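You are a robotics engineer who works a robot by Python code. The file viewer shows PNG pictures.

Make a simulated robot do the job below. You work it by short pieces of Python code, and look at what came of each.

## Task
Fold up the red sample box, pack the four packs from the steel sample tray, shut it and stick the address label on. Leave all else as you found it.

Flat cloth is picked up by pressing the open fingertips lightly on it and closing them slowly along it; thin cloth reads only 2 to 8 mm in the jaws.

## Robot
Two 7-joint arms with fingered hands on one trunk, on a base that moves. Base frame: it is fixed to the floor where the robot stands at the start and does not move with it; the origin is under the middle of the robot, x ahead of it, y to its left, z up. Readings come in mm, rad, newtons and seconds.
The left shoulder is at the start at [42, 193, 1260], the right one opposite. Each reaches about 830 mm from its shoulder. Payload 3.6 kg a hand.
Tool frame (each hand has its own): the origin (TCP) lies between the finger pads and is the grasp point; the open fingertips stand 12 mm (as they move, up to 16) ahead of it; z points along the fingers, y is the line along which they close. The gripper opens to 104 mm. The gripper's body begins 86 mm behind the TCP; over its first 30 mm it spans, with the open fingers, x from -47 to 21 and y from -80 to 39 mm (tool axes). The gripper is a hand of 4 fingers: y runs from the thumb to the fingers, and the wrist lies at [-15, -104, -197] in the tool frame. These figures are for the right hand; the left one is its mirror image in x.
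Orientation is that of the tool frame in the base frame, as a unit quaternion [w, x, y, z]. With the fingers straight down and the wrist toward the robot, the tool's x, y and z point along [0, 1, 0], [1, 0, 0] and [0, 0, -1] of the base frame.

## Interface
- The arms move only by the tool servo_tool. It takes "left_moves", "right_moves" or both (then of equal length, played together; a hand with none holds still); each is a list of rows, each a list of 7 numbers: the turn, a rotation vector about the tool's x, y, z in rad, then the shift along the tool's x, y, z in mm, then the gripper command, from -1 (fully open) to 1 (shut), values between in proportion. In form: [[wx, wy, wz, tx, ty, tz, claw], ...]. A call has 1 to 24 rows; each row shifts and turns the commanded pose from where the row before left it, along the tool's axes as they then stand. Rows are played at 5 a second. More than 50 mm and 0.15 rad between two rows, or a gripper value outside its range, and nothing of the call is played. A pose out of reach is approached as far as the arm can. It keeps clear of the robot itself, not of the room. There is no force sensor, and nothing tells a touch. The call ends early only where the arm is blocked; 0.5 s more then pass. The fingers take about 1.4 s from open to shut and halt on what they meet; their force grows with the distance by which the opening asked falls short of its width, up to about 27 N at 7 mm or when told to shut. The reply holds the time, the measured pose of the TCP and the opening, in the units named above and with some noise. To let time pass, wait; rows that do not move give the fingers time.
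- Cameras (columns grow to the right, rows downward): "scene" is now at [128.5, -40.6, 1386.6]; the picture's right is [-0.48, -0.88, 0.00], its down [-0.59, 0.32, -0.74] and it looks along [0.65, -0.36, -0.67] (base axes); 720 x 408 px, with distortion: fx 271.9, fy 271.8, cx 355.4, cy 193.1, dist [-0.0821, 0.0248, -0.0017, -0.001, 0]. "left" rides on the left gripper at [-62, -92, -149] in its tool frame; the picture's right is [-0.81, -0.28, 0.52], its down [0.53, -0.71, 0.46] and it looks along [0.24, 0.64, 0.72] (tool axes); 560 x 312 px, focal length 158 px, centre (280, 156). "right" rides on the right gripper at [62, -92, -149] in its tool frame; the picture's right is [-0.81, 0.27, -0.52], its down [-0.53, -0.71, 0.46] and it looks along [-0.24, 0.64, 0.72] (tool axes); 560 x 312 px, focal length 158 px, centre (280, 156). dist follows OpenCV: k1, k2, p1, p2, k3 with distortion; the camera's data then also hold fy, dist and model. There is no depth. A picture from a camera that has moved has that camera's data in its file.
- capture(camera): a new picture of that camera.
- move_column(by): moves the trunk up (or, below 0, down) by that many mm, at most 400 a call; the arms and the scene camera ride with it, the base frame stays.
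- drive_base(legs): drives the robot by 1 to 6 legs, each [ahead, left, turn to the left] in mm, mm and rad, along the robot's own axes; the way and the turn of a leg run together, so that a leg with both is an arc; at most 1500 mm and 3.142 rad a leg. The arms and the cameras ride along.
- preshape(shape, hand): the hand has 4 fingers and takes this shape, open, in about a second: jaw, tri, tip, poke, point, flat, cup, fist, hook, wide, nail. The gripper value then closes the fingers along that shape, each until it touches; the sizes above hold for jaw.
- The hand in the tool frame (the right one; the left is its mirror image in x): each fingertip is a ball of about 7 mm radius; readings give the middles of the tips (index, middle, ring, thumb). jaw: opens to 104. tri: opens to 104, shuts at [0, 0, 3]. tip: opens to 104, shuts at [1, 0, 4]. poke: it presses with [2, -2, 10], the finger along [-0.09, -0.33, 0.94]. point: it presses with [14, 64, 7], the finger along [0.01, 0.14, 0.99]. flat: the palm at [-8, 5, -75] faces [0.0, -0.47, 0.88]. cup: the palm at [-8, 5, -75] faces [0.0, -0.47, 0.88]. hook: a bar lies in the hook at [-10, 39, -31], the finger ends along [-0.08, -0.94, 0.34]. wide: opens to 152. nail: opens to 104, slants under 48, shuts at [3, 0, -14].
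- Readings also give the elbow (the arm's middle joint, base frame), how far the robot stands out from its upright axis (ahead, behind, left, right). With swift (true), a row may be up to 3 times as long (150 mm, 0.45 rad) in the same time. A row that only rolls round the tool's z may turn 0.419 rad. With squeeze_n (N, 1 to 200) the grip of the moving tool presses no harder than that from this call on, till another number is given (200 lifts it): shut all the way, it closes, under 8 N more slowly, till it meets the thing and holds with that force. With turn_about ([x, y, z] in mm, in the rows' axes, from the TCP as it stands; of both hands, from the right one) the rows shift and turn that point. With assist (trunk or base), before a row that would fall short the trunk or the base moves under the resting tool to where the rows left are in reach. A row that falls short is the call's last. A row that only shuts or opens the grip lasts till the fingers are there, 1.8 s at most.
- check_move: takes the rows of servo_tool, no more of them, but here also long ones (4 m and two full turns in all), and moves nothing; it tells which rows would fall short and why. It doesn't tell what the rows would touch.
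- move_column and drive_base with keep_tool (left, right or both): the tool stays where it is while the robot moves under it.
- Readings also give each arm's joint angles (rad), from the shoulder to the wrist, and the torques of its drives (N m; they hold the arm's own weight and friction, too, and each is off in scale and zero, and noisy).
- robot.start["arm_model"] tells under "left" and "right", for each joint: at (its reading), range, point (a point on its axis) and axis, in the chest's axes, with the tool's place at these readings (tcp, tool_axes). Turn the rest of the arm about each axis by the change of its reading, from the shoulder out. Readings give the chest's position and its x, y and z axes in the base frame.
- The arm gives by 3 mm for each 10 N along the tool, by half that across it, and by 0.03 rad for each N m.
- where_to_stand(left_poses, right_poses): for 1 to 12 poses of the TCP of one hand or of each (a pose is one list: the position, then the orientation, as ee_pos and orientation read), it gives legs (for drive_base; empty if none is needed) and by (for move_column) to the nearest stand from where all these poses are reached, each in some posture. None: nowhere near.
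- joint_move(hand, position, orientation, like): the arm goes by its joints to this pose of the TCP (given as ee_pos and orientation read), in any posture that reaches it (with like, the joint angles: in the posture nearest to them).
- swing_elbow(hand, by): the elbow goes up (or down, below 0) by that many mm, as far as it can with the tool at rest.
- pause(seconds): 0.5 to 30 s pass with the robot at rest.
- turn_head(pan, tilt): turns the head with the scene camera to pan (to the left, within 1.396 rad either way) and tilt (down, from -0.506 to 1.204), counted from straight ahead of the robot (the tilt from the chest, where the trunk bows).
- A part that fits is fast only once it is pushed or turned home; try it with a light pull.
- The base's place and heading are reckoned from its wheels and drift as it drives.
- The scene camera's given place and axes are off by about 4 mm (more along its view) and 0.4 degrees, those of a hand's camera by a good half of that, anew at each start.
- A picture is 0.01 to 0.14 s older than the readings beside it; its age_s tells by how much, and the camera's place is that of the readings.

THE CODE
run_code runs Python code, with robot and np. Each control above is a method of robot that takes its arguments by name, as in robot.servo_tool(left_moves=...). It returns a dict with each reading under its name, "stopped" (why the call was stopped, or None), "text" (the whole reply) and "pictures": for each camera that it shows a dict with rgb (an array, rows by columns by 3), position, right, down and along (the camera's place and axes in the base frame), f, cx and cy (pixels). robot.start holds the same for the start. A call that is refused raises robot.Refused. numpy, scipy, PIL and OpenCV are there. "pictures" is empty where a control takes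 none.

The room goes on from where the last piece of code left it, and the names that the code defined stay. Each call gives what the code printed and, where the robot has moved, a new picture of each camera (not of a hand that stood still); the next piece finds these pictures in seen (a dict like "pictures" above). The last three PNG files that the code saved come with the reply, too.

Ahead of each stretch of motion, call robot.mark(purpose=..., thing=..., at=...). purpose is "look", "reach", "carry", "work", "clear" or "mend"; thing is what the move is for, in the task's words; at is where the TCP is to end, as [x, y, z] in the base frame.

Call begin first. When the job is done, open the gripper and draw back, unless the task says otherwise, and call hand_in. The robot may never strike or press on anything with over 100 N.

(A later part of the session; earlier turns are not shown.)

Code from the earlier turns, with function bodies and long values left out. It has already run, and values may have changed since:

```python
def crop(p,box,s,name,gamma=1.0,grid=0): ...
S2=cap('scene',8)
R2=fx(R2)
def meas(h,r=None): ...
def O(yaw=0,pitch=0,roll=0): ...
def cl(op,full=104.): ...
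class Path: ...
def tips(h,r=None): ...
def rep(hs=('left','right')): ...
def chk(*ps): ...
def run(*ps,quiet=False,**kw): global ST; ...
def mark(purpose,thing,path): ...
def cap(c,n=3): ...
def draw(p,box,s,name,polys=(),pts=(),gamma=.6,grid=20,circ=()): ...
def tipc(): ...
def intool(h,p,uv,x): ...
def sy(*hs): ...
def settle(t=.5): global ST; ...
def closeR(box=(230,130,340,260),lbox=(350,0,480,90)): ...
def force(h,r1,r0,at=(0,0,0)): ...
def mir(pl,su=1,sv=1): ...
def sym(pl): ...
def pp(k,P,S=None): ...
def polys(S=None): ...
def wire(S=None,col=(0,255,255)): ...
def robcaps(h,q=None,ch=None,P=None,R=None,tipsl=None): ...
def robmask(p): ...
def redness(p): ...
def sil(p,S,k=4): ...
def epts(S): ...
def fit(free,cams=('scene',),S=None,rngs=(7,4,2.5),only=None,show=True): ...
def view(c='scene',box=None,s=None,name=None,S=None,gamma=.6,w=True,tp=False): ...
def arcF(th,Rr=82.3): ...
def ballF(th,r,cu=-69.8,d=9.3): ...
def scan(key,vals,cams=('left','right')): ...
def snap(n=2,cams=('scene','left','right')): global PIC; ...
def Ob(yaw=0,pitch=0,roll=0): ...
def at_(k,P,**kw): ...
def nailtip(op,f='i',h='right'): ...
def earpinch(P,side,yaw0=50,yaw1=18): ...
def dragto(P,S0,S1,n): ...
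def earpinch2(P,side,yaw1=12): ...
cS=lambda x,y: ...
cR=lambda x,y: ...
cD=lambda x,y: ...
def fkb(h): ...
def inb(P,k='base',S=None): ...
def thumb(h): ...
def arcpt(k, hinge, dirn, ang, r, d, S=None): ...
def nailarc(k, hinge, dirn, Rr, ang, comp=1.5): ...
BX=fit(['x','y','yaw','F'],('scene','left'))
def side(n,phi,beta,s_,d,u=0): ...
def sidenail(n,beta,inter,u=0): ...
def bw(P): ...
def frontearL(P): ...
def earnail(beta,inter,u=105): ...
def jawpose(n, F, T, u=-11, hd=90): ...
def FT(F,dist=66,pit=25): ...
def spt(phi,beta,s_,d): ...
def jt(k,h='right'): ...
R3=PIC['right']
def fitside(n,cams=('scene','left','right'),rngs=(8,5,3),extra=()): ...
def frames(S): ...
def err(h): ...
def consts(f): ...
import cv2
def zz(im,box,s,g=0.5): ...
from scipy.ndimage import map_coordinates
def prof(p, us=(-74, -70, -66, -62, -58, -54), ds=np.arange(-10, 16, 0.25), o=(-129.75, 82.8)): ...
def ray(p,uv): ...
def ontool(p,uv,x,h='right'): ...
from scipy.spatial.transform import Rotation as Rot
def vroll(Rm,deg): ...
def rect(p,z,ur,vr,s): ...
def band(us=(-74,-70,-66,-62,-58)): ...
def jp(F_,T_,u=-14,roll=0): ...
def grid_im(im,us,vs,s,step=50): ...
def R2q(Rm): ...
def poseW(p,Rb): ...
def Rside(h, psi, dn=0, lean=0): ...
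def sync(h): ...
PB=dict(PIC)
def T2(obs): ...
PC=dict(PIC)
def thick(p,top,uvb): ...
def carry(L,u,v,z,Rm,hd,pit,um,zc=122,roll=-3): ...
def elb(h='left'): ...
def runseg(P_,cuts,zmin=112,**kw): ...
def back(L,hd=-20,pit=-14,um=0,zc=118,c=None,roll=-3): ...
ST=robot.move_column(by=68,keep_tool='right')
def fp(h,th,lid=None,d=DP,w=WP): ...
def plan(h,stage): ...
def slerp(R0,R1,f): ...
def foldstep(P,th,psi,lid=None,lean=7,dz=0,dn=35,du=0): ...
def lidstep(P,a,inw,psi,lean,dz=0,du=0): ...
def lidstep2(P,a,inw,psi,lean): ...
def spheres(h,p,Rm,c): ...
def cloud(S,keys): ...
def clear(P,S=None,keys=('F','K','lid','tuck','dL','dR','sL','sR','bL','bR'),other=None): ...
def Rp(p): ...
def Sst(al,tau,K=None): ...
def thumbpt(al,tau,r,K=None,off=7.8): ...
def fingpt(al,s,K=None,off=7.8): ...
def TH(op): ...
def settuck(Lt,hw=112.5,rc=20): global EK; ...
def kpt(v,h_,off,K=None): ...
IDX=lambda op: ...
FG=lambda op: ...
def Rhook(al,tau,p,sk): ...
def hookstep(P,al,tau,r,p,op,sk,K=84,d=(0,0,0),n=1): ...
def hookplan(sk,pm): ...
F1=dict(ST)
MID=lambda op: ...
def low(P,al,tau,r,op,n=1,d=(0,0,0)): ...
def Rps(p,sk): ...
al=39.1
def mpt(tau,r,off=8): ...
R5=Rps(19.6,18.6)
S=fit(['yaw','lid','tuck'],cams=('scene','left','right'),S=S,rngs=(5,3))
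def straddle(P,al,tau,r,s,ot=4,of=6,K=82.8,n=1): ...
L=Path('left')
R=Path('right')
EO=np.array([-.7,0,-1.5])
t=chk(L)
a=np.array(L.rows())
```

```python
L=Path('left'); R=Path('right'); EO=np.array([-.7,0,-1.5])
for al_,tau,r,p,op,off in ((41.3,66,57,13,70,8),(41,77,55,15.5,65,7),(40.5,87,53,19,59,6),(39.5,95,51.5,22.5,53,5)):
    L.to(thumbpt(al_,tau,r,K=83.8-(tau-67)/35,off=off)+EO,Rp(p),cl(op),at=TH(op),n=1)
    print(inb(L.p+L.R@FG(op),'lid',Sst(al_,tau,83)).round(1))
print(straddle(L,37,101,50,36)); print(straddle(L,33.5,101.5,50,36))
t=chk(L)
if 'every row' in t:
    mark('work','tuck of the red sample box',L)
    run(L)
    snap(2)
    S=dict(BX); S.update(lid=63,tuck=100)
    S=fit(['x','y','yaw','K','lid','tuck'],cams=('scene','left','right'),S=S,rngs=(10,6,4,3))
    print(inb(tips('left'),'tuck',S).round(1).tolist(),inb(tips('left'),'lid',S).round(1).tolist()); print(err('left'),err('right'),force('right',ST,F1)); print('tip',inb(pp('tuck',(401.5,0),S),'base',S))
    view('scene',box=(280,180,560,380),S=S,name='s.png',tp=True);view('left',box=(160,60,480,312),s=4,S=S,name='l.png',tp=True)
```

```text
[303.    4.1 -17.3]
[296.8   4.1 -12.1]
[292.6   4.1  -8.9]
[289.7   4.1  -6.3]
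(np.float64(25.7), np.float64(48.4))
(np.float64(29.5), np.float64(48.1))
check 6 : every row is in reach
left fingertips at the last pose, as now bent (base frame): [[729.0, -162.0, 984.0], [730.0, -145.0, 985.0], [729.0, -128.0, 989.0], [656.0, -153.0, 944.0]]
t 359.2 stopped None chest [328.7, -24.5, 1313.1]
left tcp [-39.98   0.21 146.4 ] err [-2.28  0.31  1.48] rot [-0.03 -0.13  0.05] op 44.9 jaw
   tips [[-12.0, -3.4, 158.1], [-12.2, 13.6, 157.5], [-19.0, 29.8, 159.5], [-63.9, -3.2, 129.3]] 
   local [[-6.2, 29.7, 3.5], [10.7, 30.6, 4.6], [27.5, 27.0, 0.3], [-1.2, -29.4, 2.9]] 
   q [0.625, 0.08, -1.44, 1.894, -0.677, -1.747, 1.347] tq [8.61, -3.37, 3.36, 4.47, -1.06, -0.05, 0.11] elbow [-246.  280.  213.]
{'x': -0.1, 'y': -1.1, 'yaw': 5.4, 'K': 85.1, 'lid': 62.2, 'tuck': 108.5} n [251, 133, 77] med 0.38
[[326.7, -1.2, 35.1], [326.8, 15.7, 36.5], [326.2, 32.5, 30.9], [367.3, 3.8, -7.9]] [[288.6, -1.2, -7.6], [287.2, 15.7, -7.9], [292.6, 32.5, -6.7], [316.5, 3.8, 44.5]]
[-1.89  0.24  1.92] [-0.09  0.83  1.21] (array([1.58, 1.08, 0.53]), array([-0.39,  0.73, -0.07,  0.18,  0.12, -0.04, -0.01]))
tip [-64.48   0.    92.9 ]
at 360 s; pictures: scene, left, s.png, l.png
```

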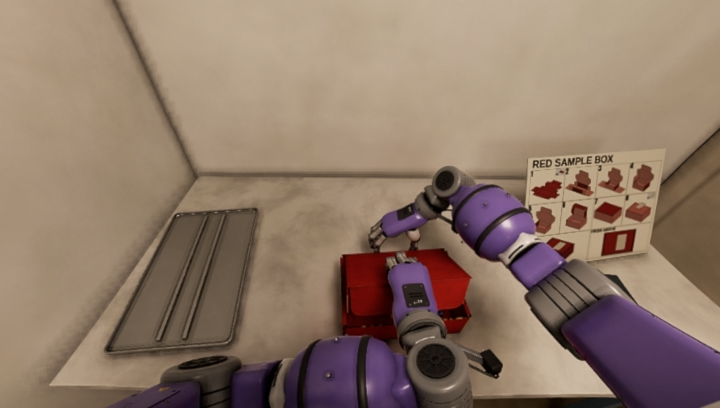

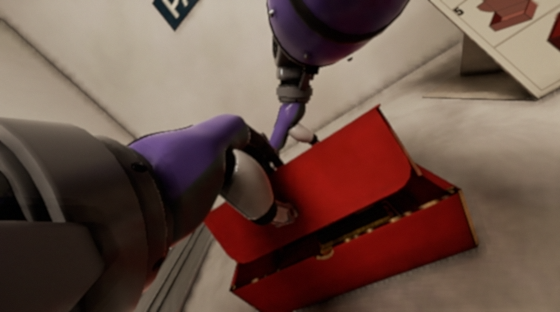

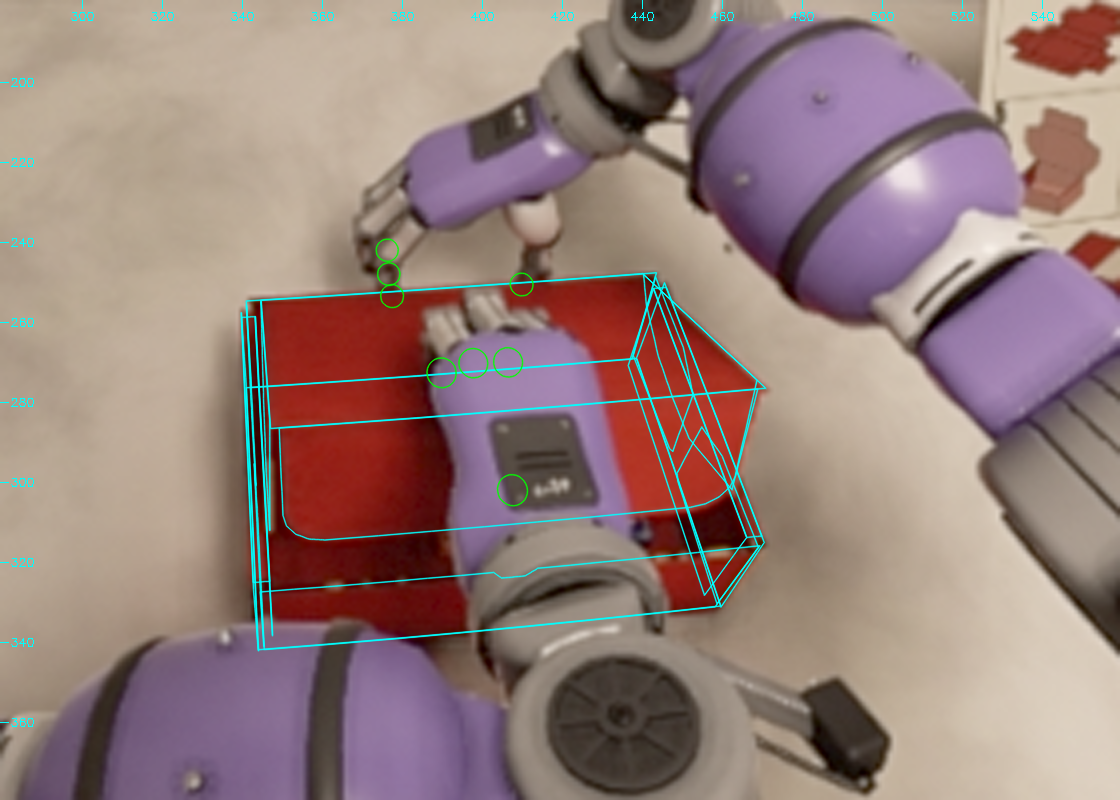

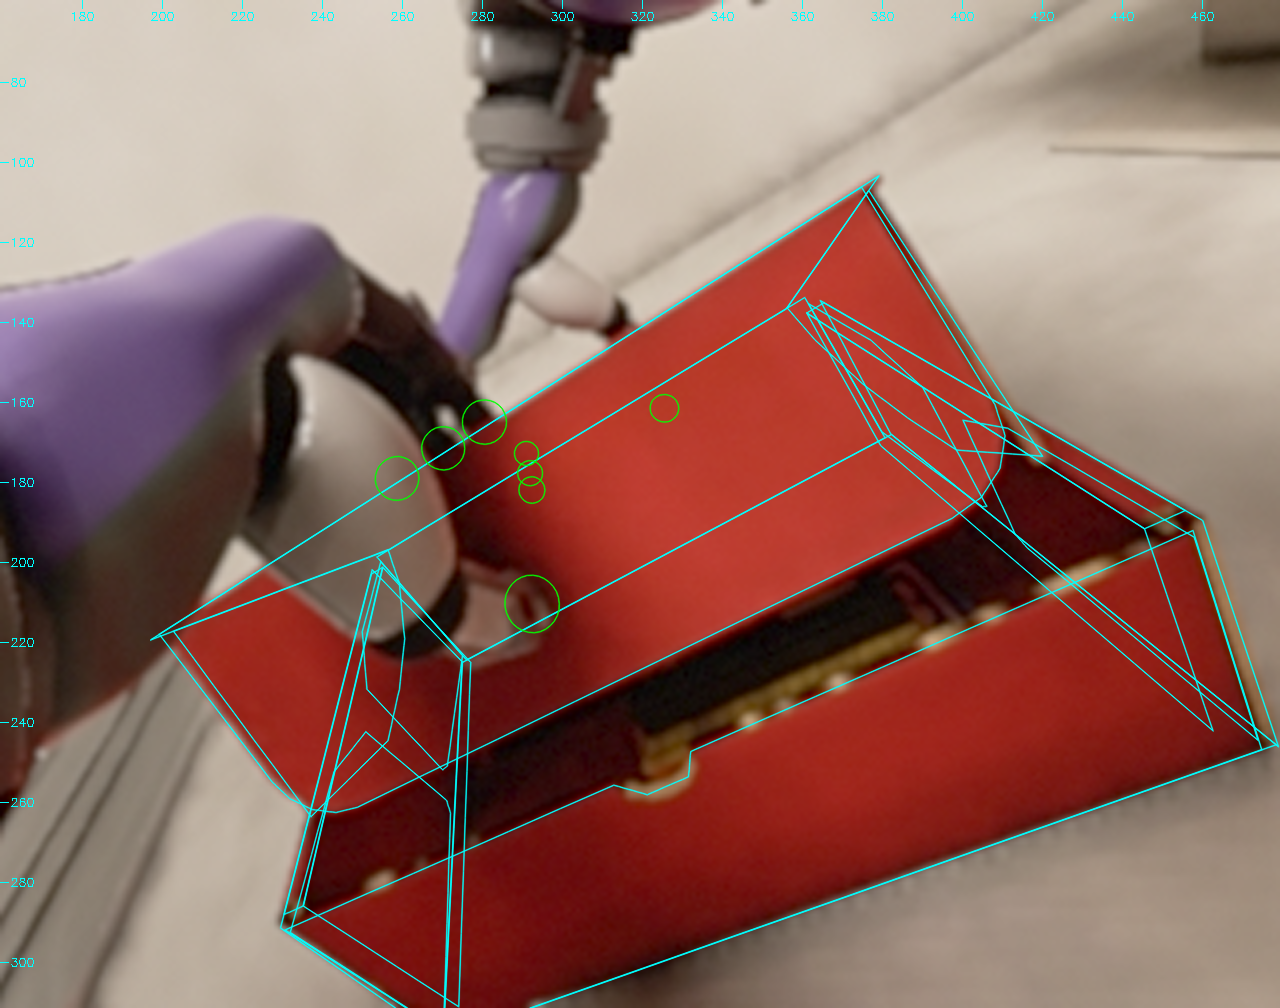

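```python
BX.update(x=-.4,y=-1,yaw=5.4,K=84.8,lid=62.5,tuck=108)
HG=pp('lid',(164.5,0)); AXV=frames(BX)['base'][0][:,1]
L=Path('left'); R=Path('right'); op0=(1-L.c)*52; f0=L.p+L.R@FG(op0); Rl=L.R.copy(); print(op0,f0,inb(f0,'lid'))
def rotl(a): return Rot.from_rotvec(-AXV*np.radians(a))
def press(P,a,p,op,dz=0,n=1): P.to(HG+rotl(a).apply(f0-HG)+[0,0,dz],Rp(p),cl(op),at=FG(op),n=n)
press(L,3.5,32.5,op0); press(L,7,35,op0+3.5); press(L,10,36,op0+7); press(L,11.5,32,op0+14); press(L,14,29,op0+18); press(L,18,28,op0+18,-.5); press(L,22.5,27,op0+18,-1)
print([inb(p+Rm@TH((1-c)*52)).round().tolist() for p,Rm,c in L.k])
clear(L,keys=('F',),other=R); t=chk(L)
if 'every row' in t:
    mark('work','lid of the red sample box',L)
    run(L)
    snap(2)
    S=dict(BX); S.update(lid=84,tuck=92)
    S=fit(['x','y','yaw','K','lid'],cams=('scene','left','right'),S=S,rngs=(8,5,3))
    print(inb(tips('left'),'lid',S).round(1).tolist()); print(err('left'),err('right'),force('right',ST,F1))
    view('scene',box=(280,180,560,380),S=S,name='s.png',tp=True);view('left',box=(160,60,520,312),s=3.5,S=S,name='l.png',w=False)
```

```text
48.124704773519596 [ -8.46   2.62 156.73] [284.54   4.36  -8.82]
[[-66.0, 4.0, 117.0], [-71.0, 4.0, 106.0], [-77.0, 4.0, 97.0], [-87.0, 4.0, 95.0], [-94.0, 4.0, 92.0], [-98.0, 4.0, 85.0], [-101.0, 4.0, 76.0]]
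0 [-41.  -0. 137.] op 48 F 32 sph 15  other 76
1 [-46.  -1. 129.] op 52 F 21 sph 15  other 81
2 [-50.  -1. 122.] op 55 F 11 sph 15  other 85
3 [-55.  -2. 119.] op 62 F 8 sph 15  other 86
4 [-60.  -2. 115.] op 66 F 10 sph 15  other 89
5 [-63.  -3. 108.] op 66 F 10 sph 15  other 94
6 [-66.  -3.  99.] op 66 F 12 sph 15  other 99
check 7 : every row is in reach
left fingertips at the last pose, as now bent (base frame): [[691.0, -161.0, 932.0], [692.0, -144.0, 932.0], [686.0, -127.0, 934.0], [637.0, -155.0, 905.0]]
t 361.4 stopped None chest [329.2, -24.4, 1313.1]
left tcp [-65.82  -0.9  102.2 ] err [0.59 1.96 3.39] rot [ 0.11 -0.22  0.32] op 68.0 jaw
   tips [[-27.0, -3.4, 117.6], [-28.1, 14.1, 118.0], [-32.1, 30.2, 120.6], [-100.8, -4.1, 80.8]] 
   local [[-6.3, 41.2, 3.9], [11.2, 41.9, 3.8], [27.6, 41.0, 0.4], [0.3, -41.0, 3.0]] 
   q [0.552, 0.084, -1.491, 1.822, -0.71, -1.719, 1.431] tq [6.81, -7.02, 2.21, 4.9, -0.07, 0.09, 0.19] elbow [-267.  279.  201.]
{'x': -1.6, 'y': -0.8, 'yaw': 5.2, 'K': 83.9, 'lid': 82.8} n [295, 196, 92] med 0.45
[[284.5, -0.3, -5.7], [284.1, 17.2, -6.2], [287.2, 33.6, -8.2], [347.5, 5.7, 47.1]]
[0.67 1.57 3.18] [0.18 0.89 1.08] (array([1.42, 0.91, 0.46]), array([-0.59,  0.51,  0.26,  0.41,  0.06, -0.03, -0.02]))
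at 361 s; pictures: scene, left, s.png, l.png
```

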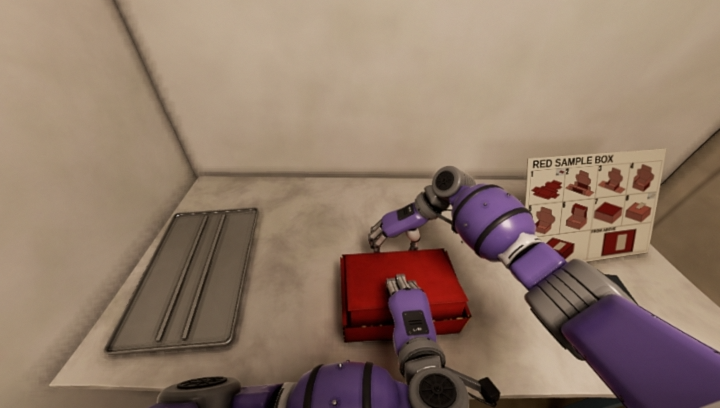

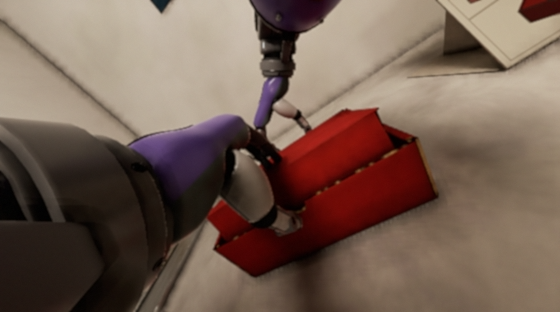

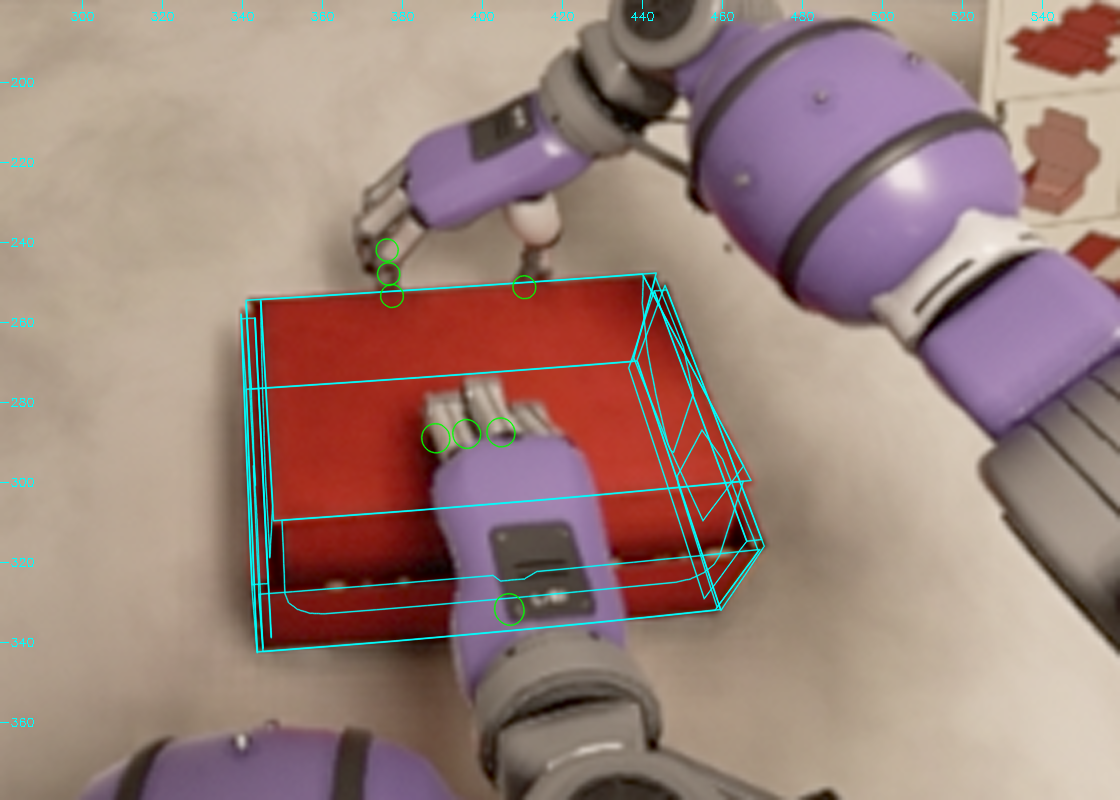

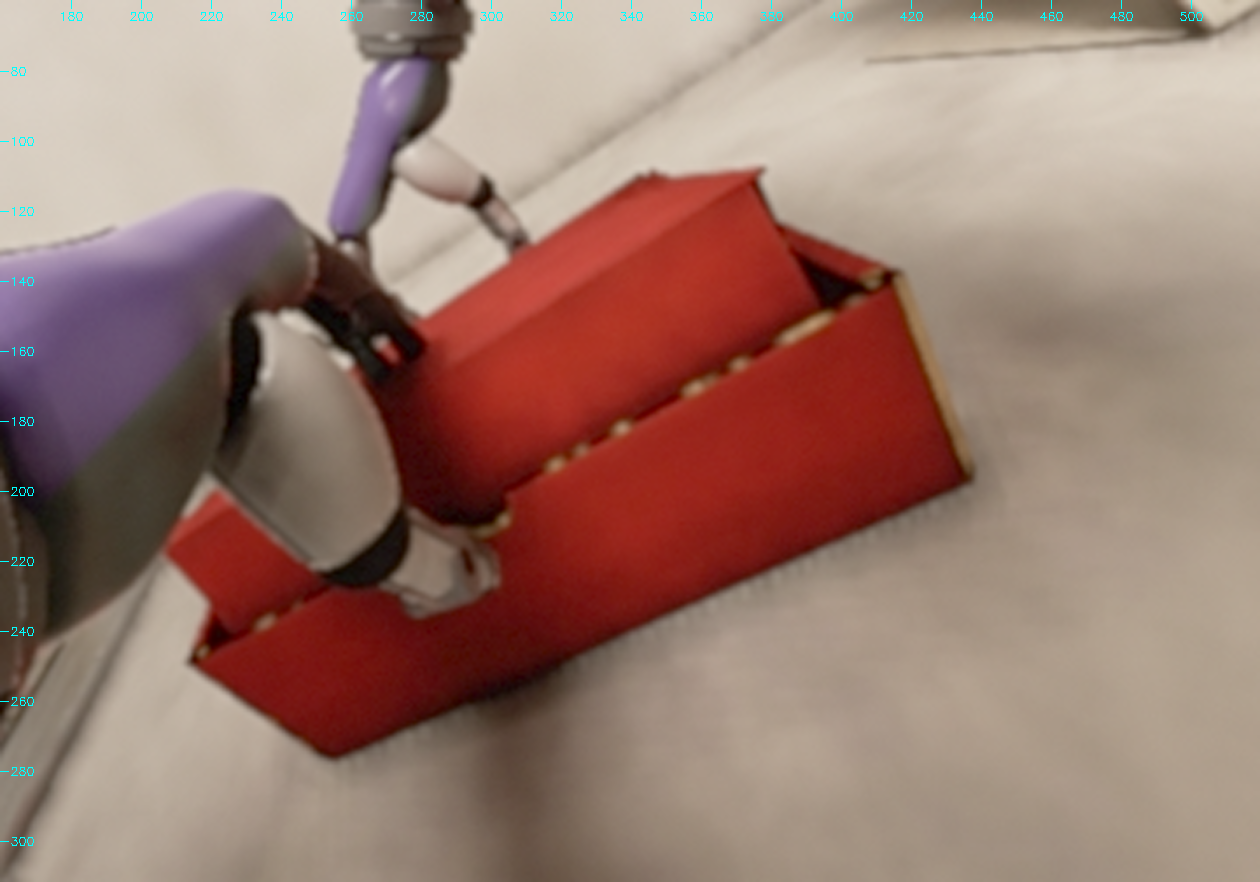

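```python
BX.update(x=-1.4,y=-.8,yaw=5.2,K=84,lid=83,tuck=92)
ub=frames(BX)['base'][0][:,0]
L=Path('left'); R=Path('right'); op0=(1-L.c)*52; f0=L.p+L.R@FG(op0); print(inb(f0))
def span(P,Fb,Tb,n=1):
    Fc=bw(Fb);Tc=bw(Tb); d=Fc-Tc; D=np.linalg.norm(d); p=np.degrees(np.arcsin(d[2]/D))+np.degrees(1.4/D); op=D-15.2
    P.to(Fc,Rp(p),cl(op),at=FG(op),n=n); return round(p,1),round(op,1)
print(span(L,(-31,4.3,103),(-96,4.3,68)),span(L,(-34,4.3,94),(-92,4.3,61)),span(L,(-37,4.3,88),(-89,4.3,56)),span(L,(-38.5,4.3,85),(-88.5,4.3,54)))
R.wait(1).by(-ub*10.5,n=3)
t=chk(L,R)
if 'every row' in t:
    mark('work','lid of the red sample box',L)
    run(L,R)
    snap(2)
    S=dict(BX); S.update(K=89,lid=91,tuck=88)
    S=fit(['x','y','yaw','K','lid','F'],cams=('scene','left','right'),S=S,rngs=(8,5,3))
    print(inb(tips('left'),'base',S).round(1).tolist(),inb(tips('right'),'base',S).round(1).tolist()); print(err('left'),err('right'),force('right',ST,F1))
    view('scene',box=(320,220,500,360),s=6,S=S,name='s.png',w=False);view('left',box=(160,60,520,312),s=3.5,S=S,name='l.png',w=False);view('right',S=S,name='r.png',w=False)
```

```text
[-27.05   3.97 112.09]
(np.float64(29.4), np.float64(58.6)) (np.float64(30.8), np.float64(51.5)) (np.float64(32.9), np.float64(45.9)) (np.float64(33.2), np.float64(43.6))
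check 4 : every row is in reach
left fingertips at the last pose, as now bent (base frame): [[699.0, -161.0, 916.0], [700.0, -144.0, 916.0], [697.0, -127.0, 919.0], [630.0, -153.0, 872.0]]
right fingertips at the last pose, as now bent (base frame): [[819.0, -127.0, 889.0], [835.0, -129.0, 889.0], [851.0, -129.0, 893.0], [817.0, -210.0, 890.0]]
t 362.7 stopped None chest [329.1, -24.4, 1313.1]
left tcp [-66.67  -0.49  77.4 ] err [0.03 1.93 3.51] rot [ 0.2   0.16 -0.04] op 49.1 jaw
   tips [[-36.5, -3.4, 92.3], [-36.4, 13.4, 92.8], [-43.8, 29.8, 93.9], [-89.9, -2.4, 59.1]] 
   local [[-5.6, 33.1, 3.7], [11.2, 34.7, 4.2], [28.2, 30.3, 0.2], [0.1, -29.5, 2.6]] 
   q [0.524, 0.093, -1.555, 1.709, -0.834, -1.66, 1.546] tq [7.64, -4.82, 3.31, 4.86, -0.87, 0.05, 0.1] elbow [-279.  285.  197.]
right tcp [92.31  1.58 69.9 ] err [1.02 0.57 1.44] rot [ 0.11  0.01 -0.01] op 68.6 jaw
   tips [[85.9, 42.0, 65.9], [102.6, 43.3, 66.2], [118.8, 43.9, 69.8], [95.3, -39.1, 66.7]] 
   local [[5.5, 40.5, 4.1], [-11.2, 41.5, 3.8], [-27.4, 41.7, 0.2], [-2.1, -40.7, 3.1]] 
   q [0.916, 0.38, -0.73, 1.073, -1.799, 1.342, 1.869] tq [9.82, 2.97, 2.07, 6.03, 0.94, 0.77, 0.19] elbow [-167. -198.  291.]
{'x': -2.8, 'y': -0.0, 'yaw': 5.0, 'K': 87.6, 'lid': 102.5, 'F': 91.0} n [260, 191, 89] med 0.39
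[[-33.8, -0.4, 91.0], [-32.3, 16.4, 91.5], [-38.2, 33.3, 92.6], [-86.9, 5.2, 57.8]] [[92.1, 34.1, 64.6], [108.8, 34.0, 64.9], [125.0, 33.1, 68.5], [94.4, -47.4, 65.4]]
[0.05 2.15 2.98] [0.99 0.59 1.9 ] (array([ 4.44,  1.82, -0.38]), array([-0.73,  0.9 ,  0.2 ,  0.3 ,  0.16, -0.04, -0.07]))
at 363 s; pictures: scene, right, left, s.png, l.png, r.png
```

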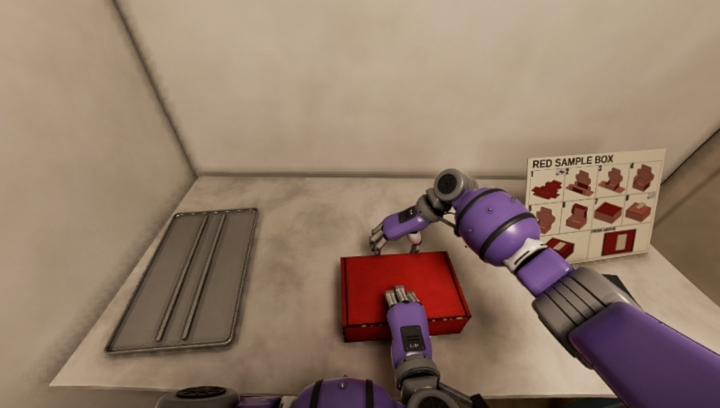

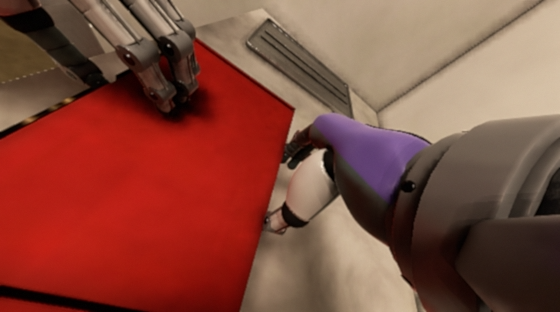

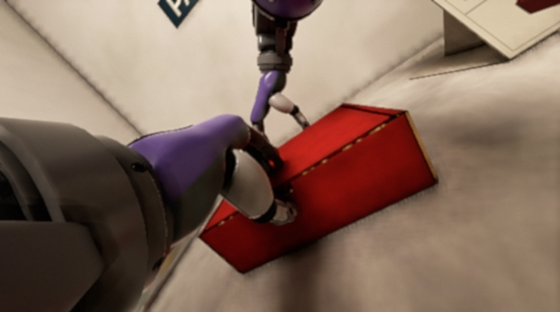

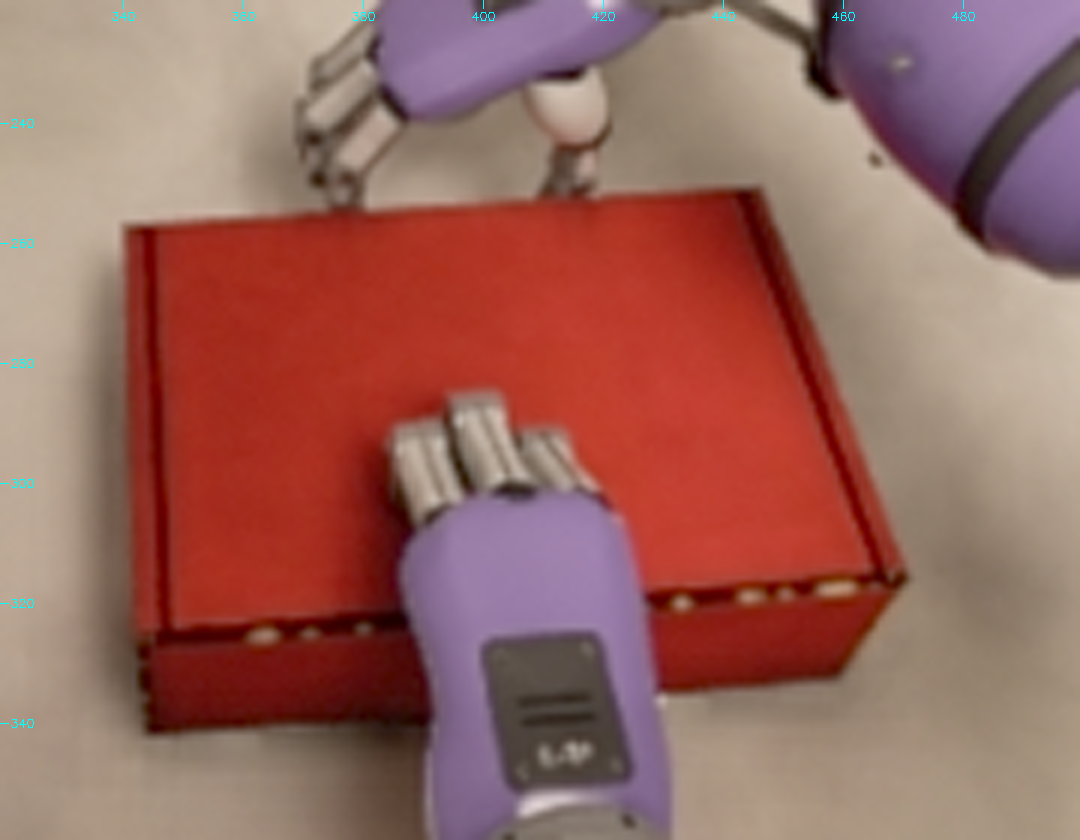

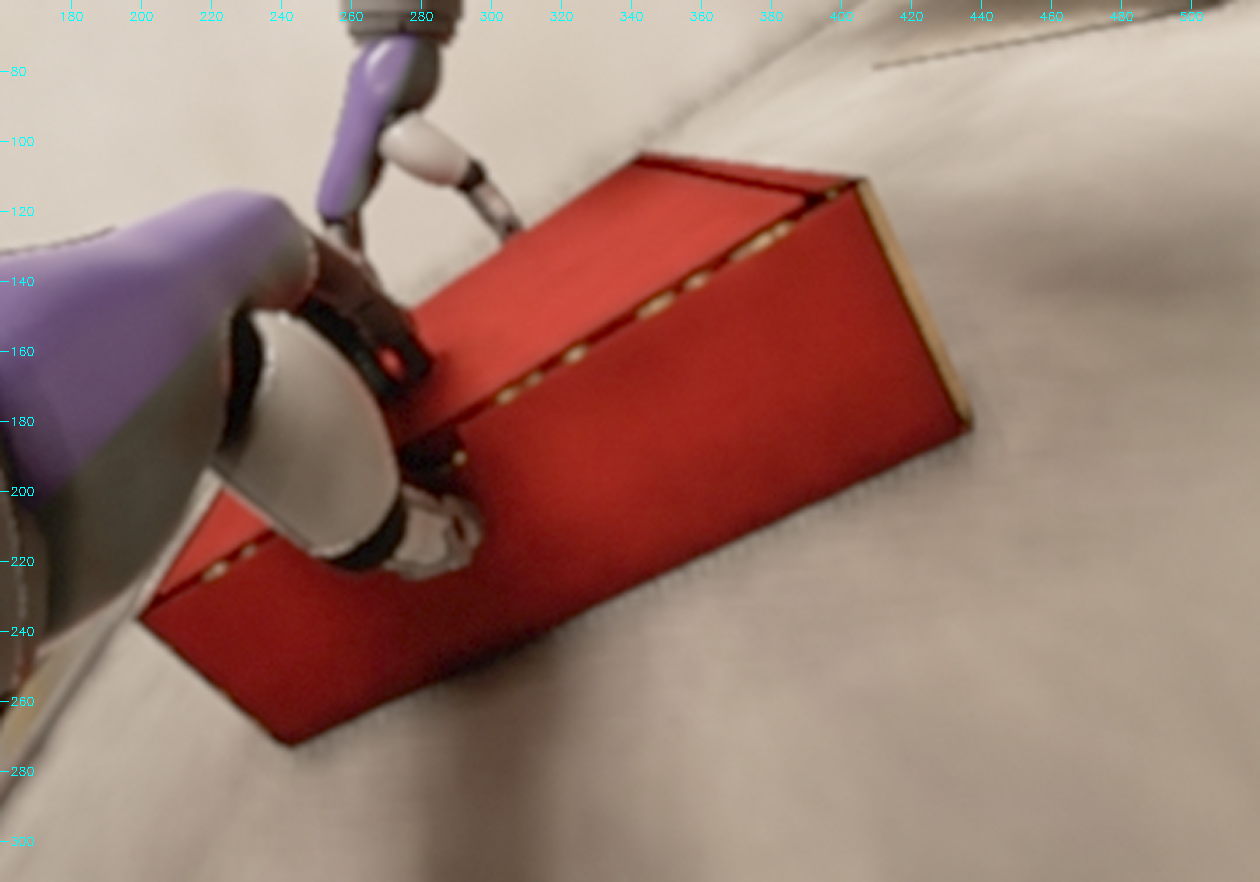

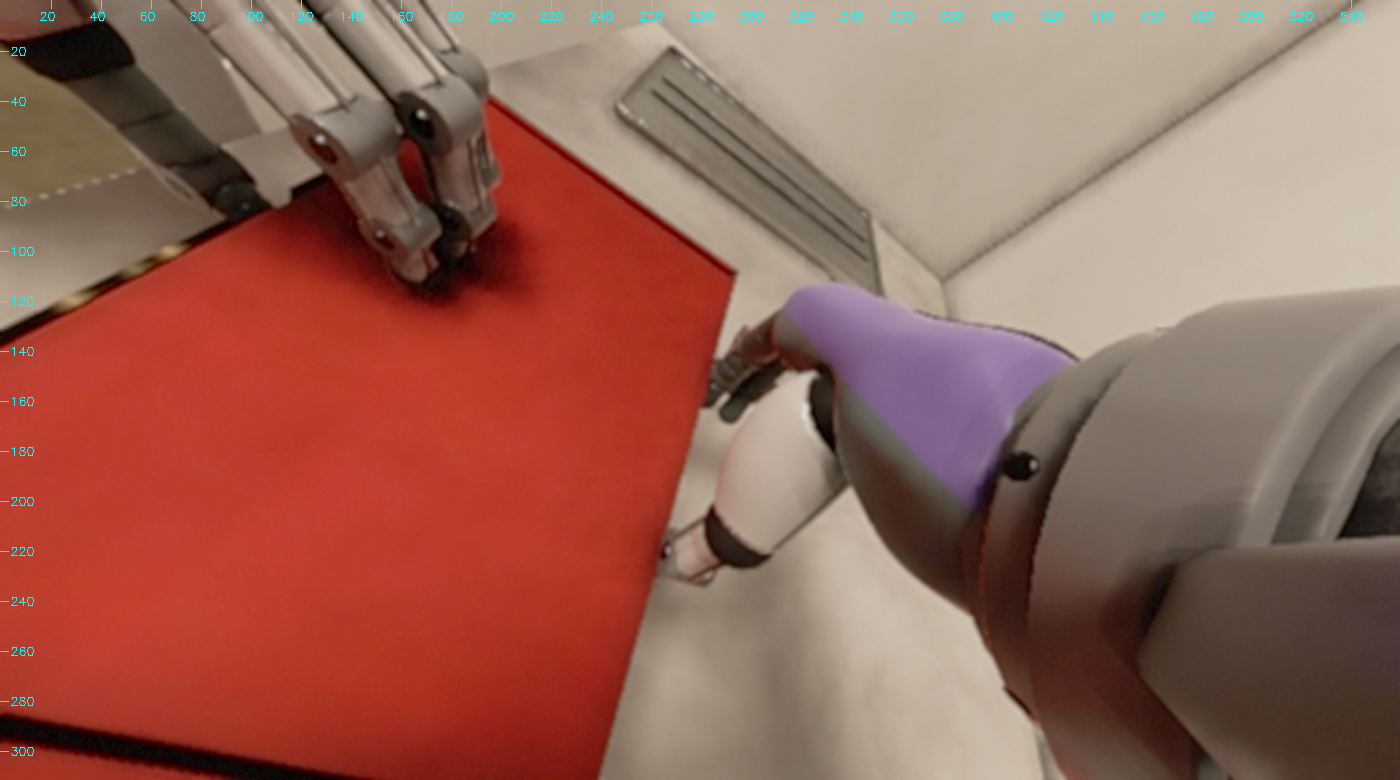

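```python
BX.update(x=-2.6,y=-.2,yaw=5.0,K=89,lid=91,F=90.5,tuck=88)
for n in ['PA','PB','PC','R2','R3','S2','S3']:
    v=globals()[n]; print(n,list(v.keys())[:6])
crop(S2,(490,128,660,275),7,'a.png',gamma=.8,grid=10)
crop(PB['right'],(0,0,560,312),2.5,'b.png',gamma=.8,grid=20)
crop(R3,(0,0,560,312),2.5,'c.png',gamma=.8,grid=20)
```

```text
PA ['position', 'right', 'down', 'along', 'f', 'cx']
PB ['scene', 'left', 'right']
PC ['scene', 'left', 'right']
R2 ['position', 'right', 'down', 'along', 'f', 'cx']
R3 ['position', 'right', 'down', 'along', 'f', 'cx']
S2 ['position', 'right', 'down', 'along', 'f', 'cx']
S3 ['position', 'right', 'down', 'along', 'f', 'cx']
at 363 s; pictures: a.png, b.png, c.png
```

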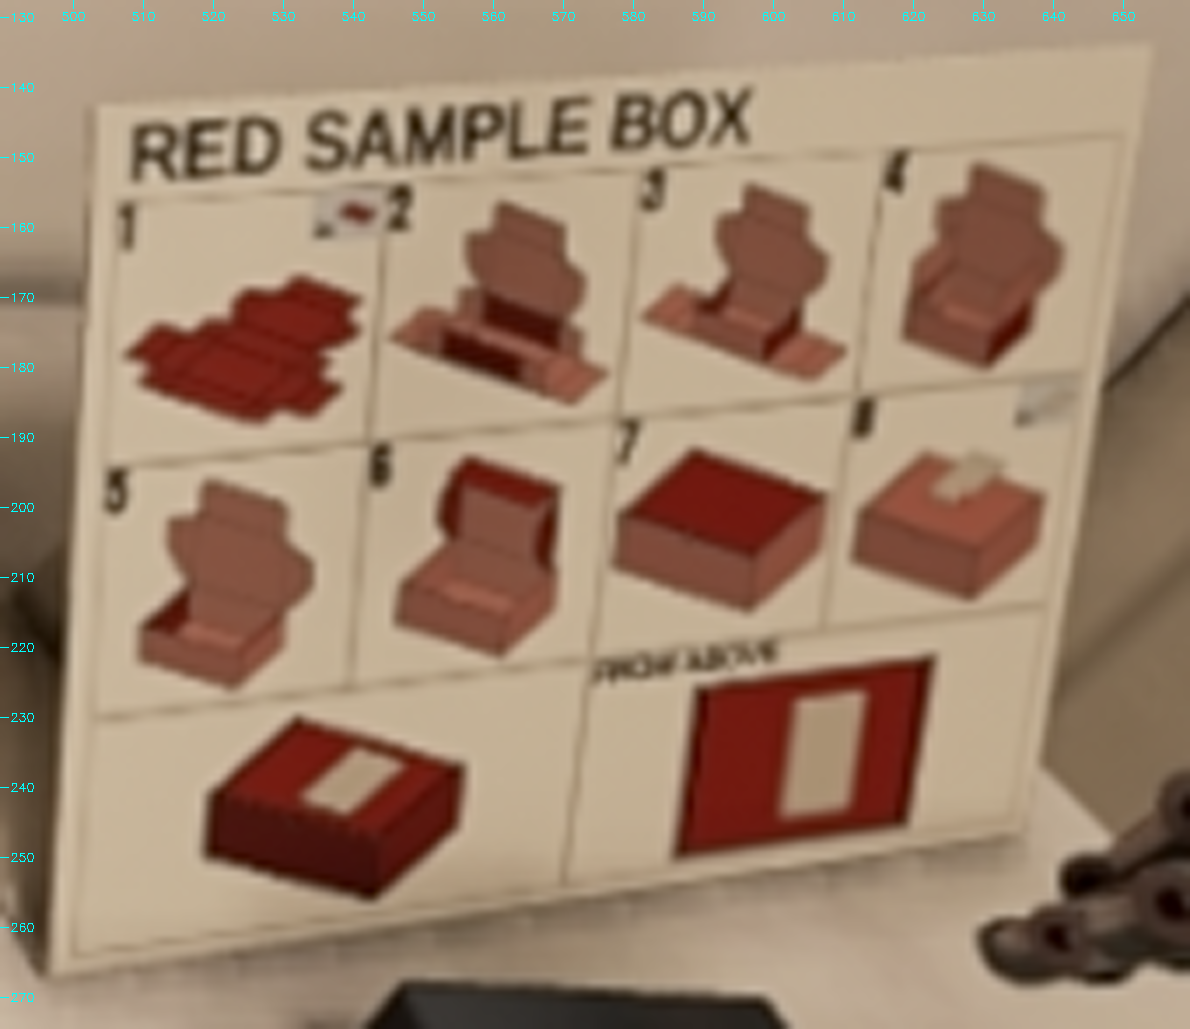

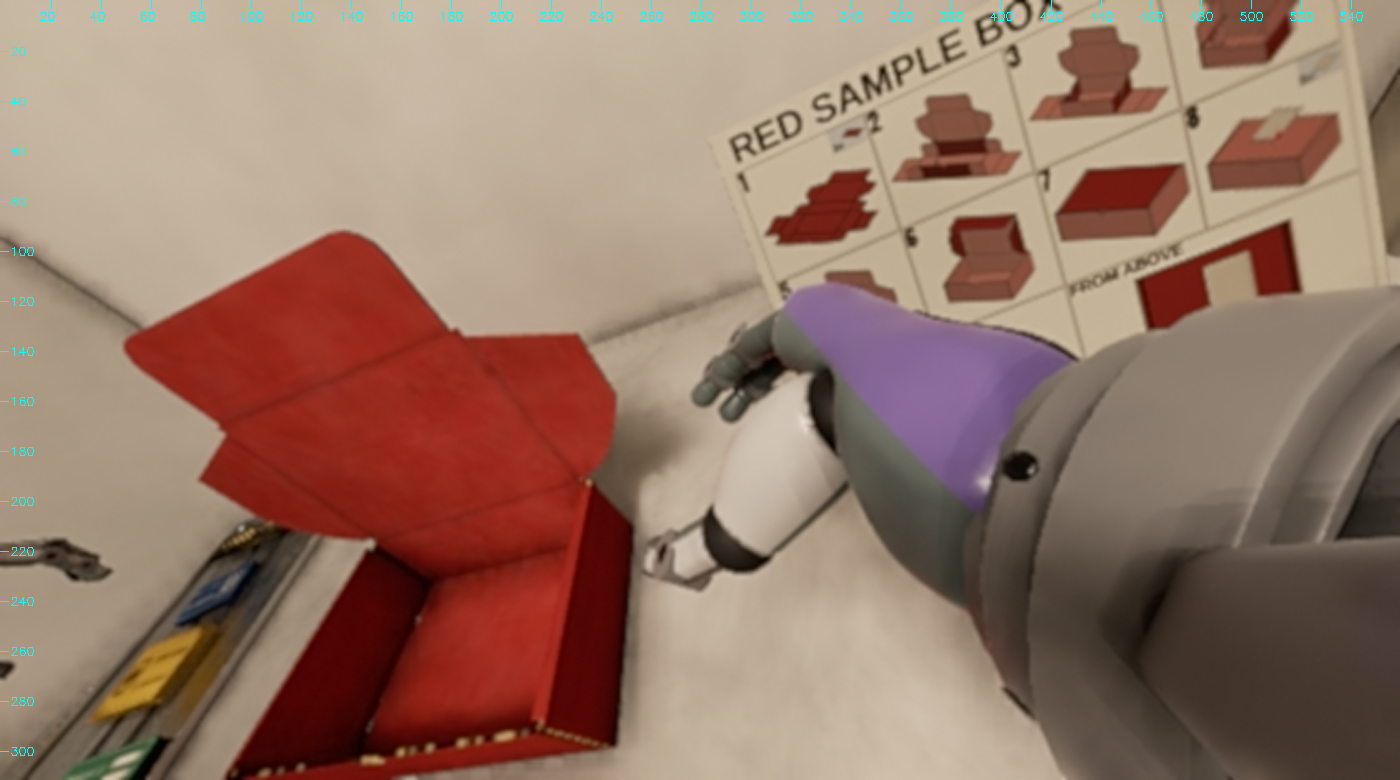

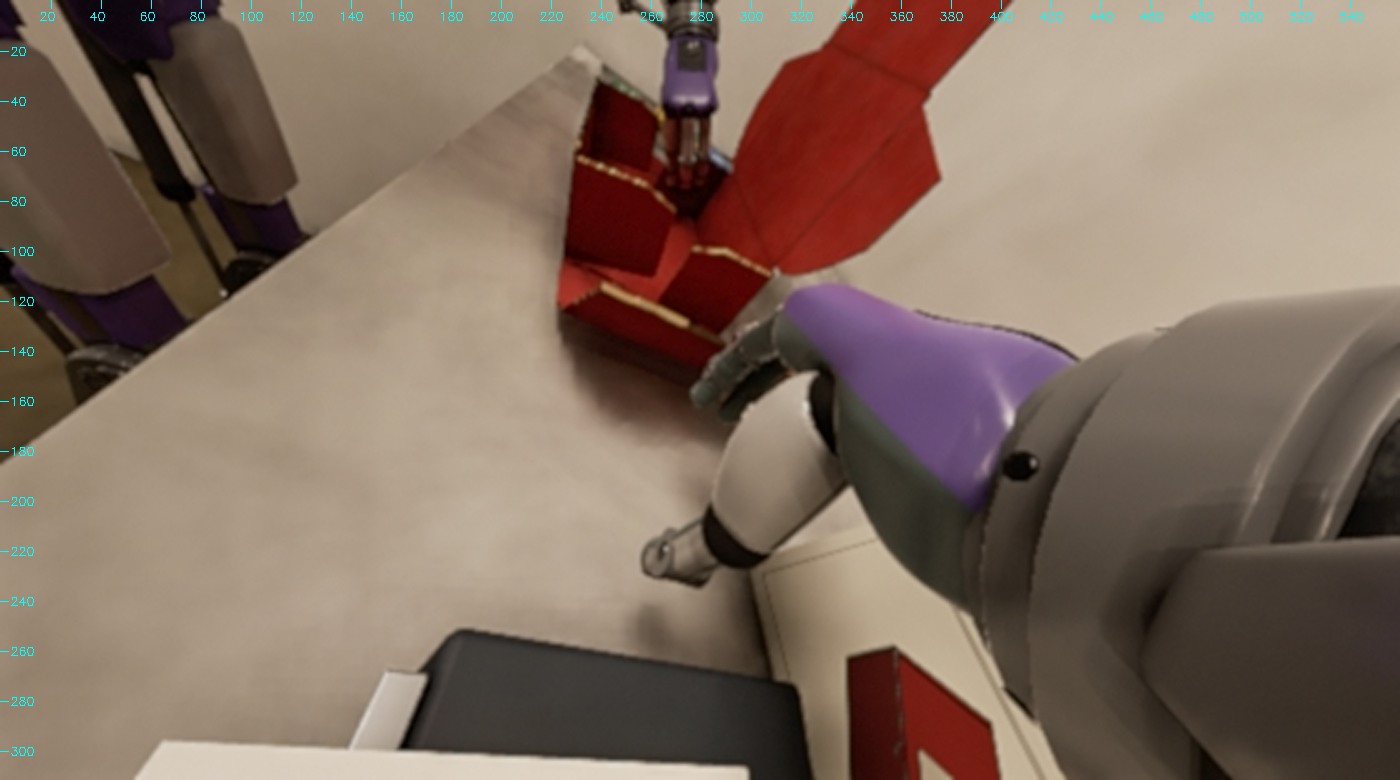

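```python
def quadfit(p,c0,chan,sign):
    # refine the 4 edges of a quad by the strongest gradient; undistorted rays are used for the line fits
    c0=np.array(c0,float); lines=[]; im=np.asarray(p['rgb'],float)[...,chan]; ctr=c0.mean(0)
    for a,b in zip(c0,np.roll(c0,-1,0)):
        d=(b-a)/np.linalg.norm(b-a); n=np.array([-d[1],d[0]]); n*=np.sign(n@((a+b)/2-ctr)); P=[]
        for f in np.linspace(.15,.85,15):
            s=np.arange(-2,2.01,.05); q=a+(b-a)*f+s[:,None]*n; g=np.gradient(map_coordinates(im,[q[:,1],q[:,0]],order=3))*sign
            w=np.clip(g-.5*g.max(),0,None); P.append((q*w[:,None]).sum(0)/w.sum())
        D=ray(p,np.array(P)); lines.append(np.linalg.svd(D)[2][2])
    C=np.array([np.cross(lines[i-1],lines[i]) for i in range(4)]); C*=np.sign(C@p['along'])[:,None]
    return C/np.linalg.norm(C,axis=1,keepdims=True)
def norm2(p,C): return np.c_[C@p['right'],C@p['down']]/(C@p['along'])[:,None]
Cb=quadfit(S2,[(589,225.8),(623.3,221),(619.3,245.3),(585.7,250.2)],1,1)
Cl=quadfit(S2,[(603.2,227.3),(613.3,226),(610.6,243),(600.7,244.5)],1,-1)
Hh=cv2.getPerspectiveTransform(norm2(S2,Cb).astype(np.float32),np.float32([[82,129.5],[82,-129.5],[-82,-129.5],[-82,129.5]]))
q=cv2.perspectiveTransform(norm2(S2,Cl)[None].astype(np.float32),Hh)[0]; print(q.round(1),q.mean(0))
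crop(PIC['scene'],(540,260,680,350),8,'a.png',gamma=.7,grid=10)
crop(R2,(0,0,560,312),2.5,'b.png',gamma=.8,grid=20)
crop(PC['scene'],(540,260,680,350),8,'c.png',gamma=.7,grid=10)
```

```text
[[ 55.1  16.5]
 [ 57.2 -58. ]
 [-55.3 -58.1]
 [-55.   16.5]] [  0.47 -20.79]
at 363 s; pictures: a.png, b.png, c.png
```

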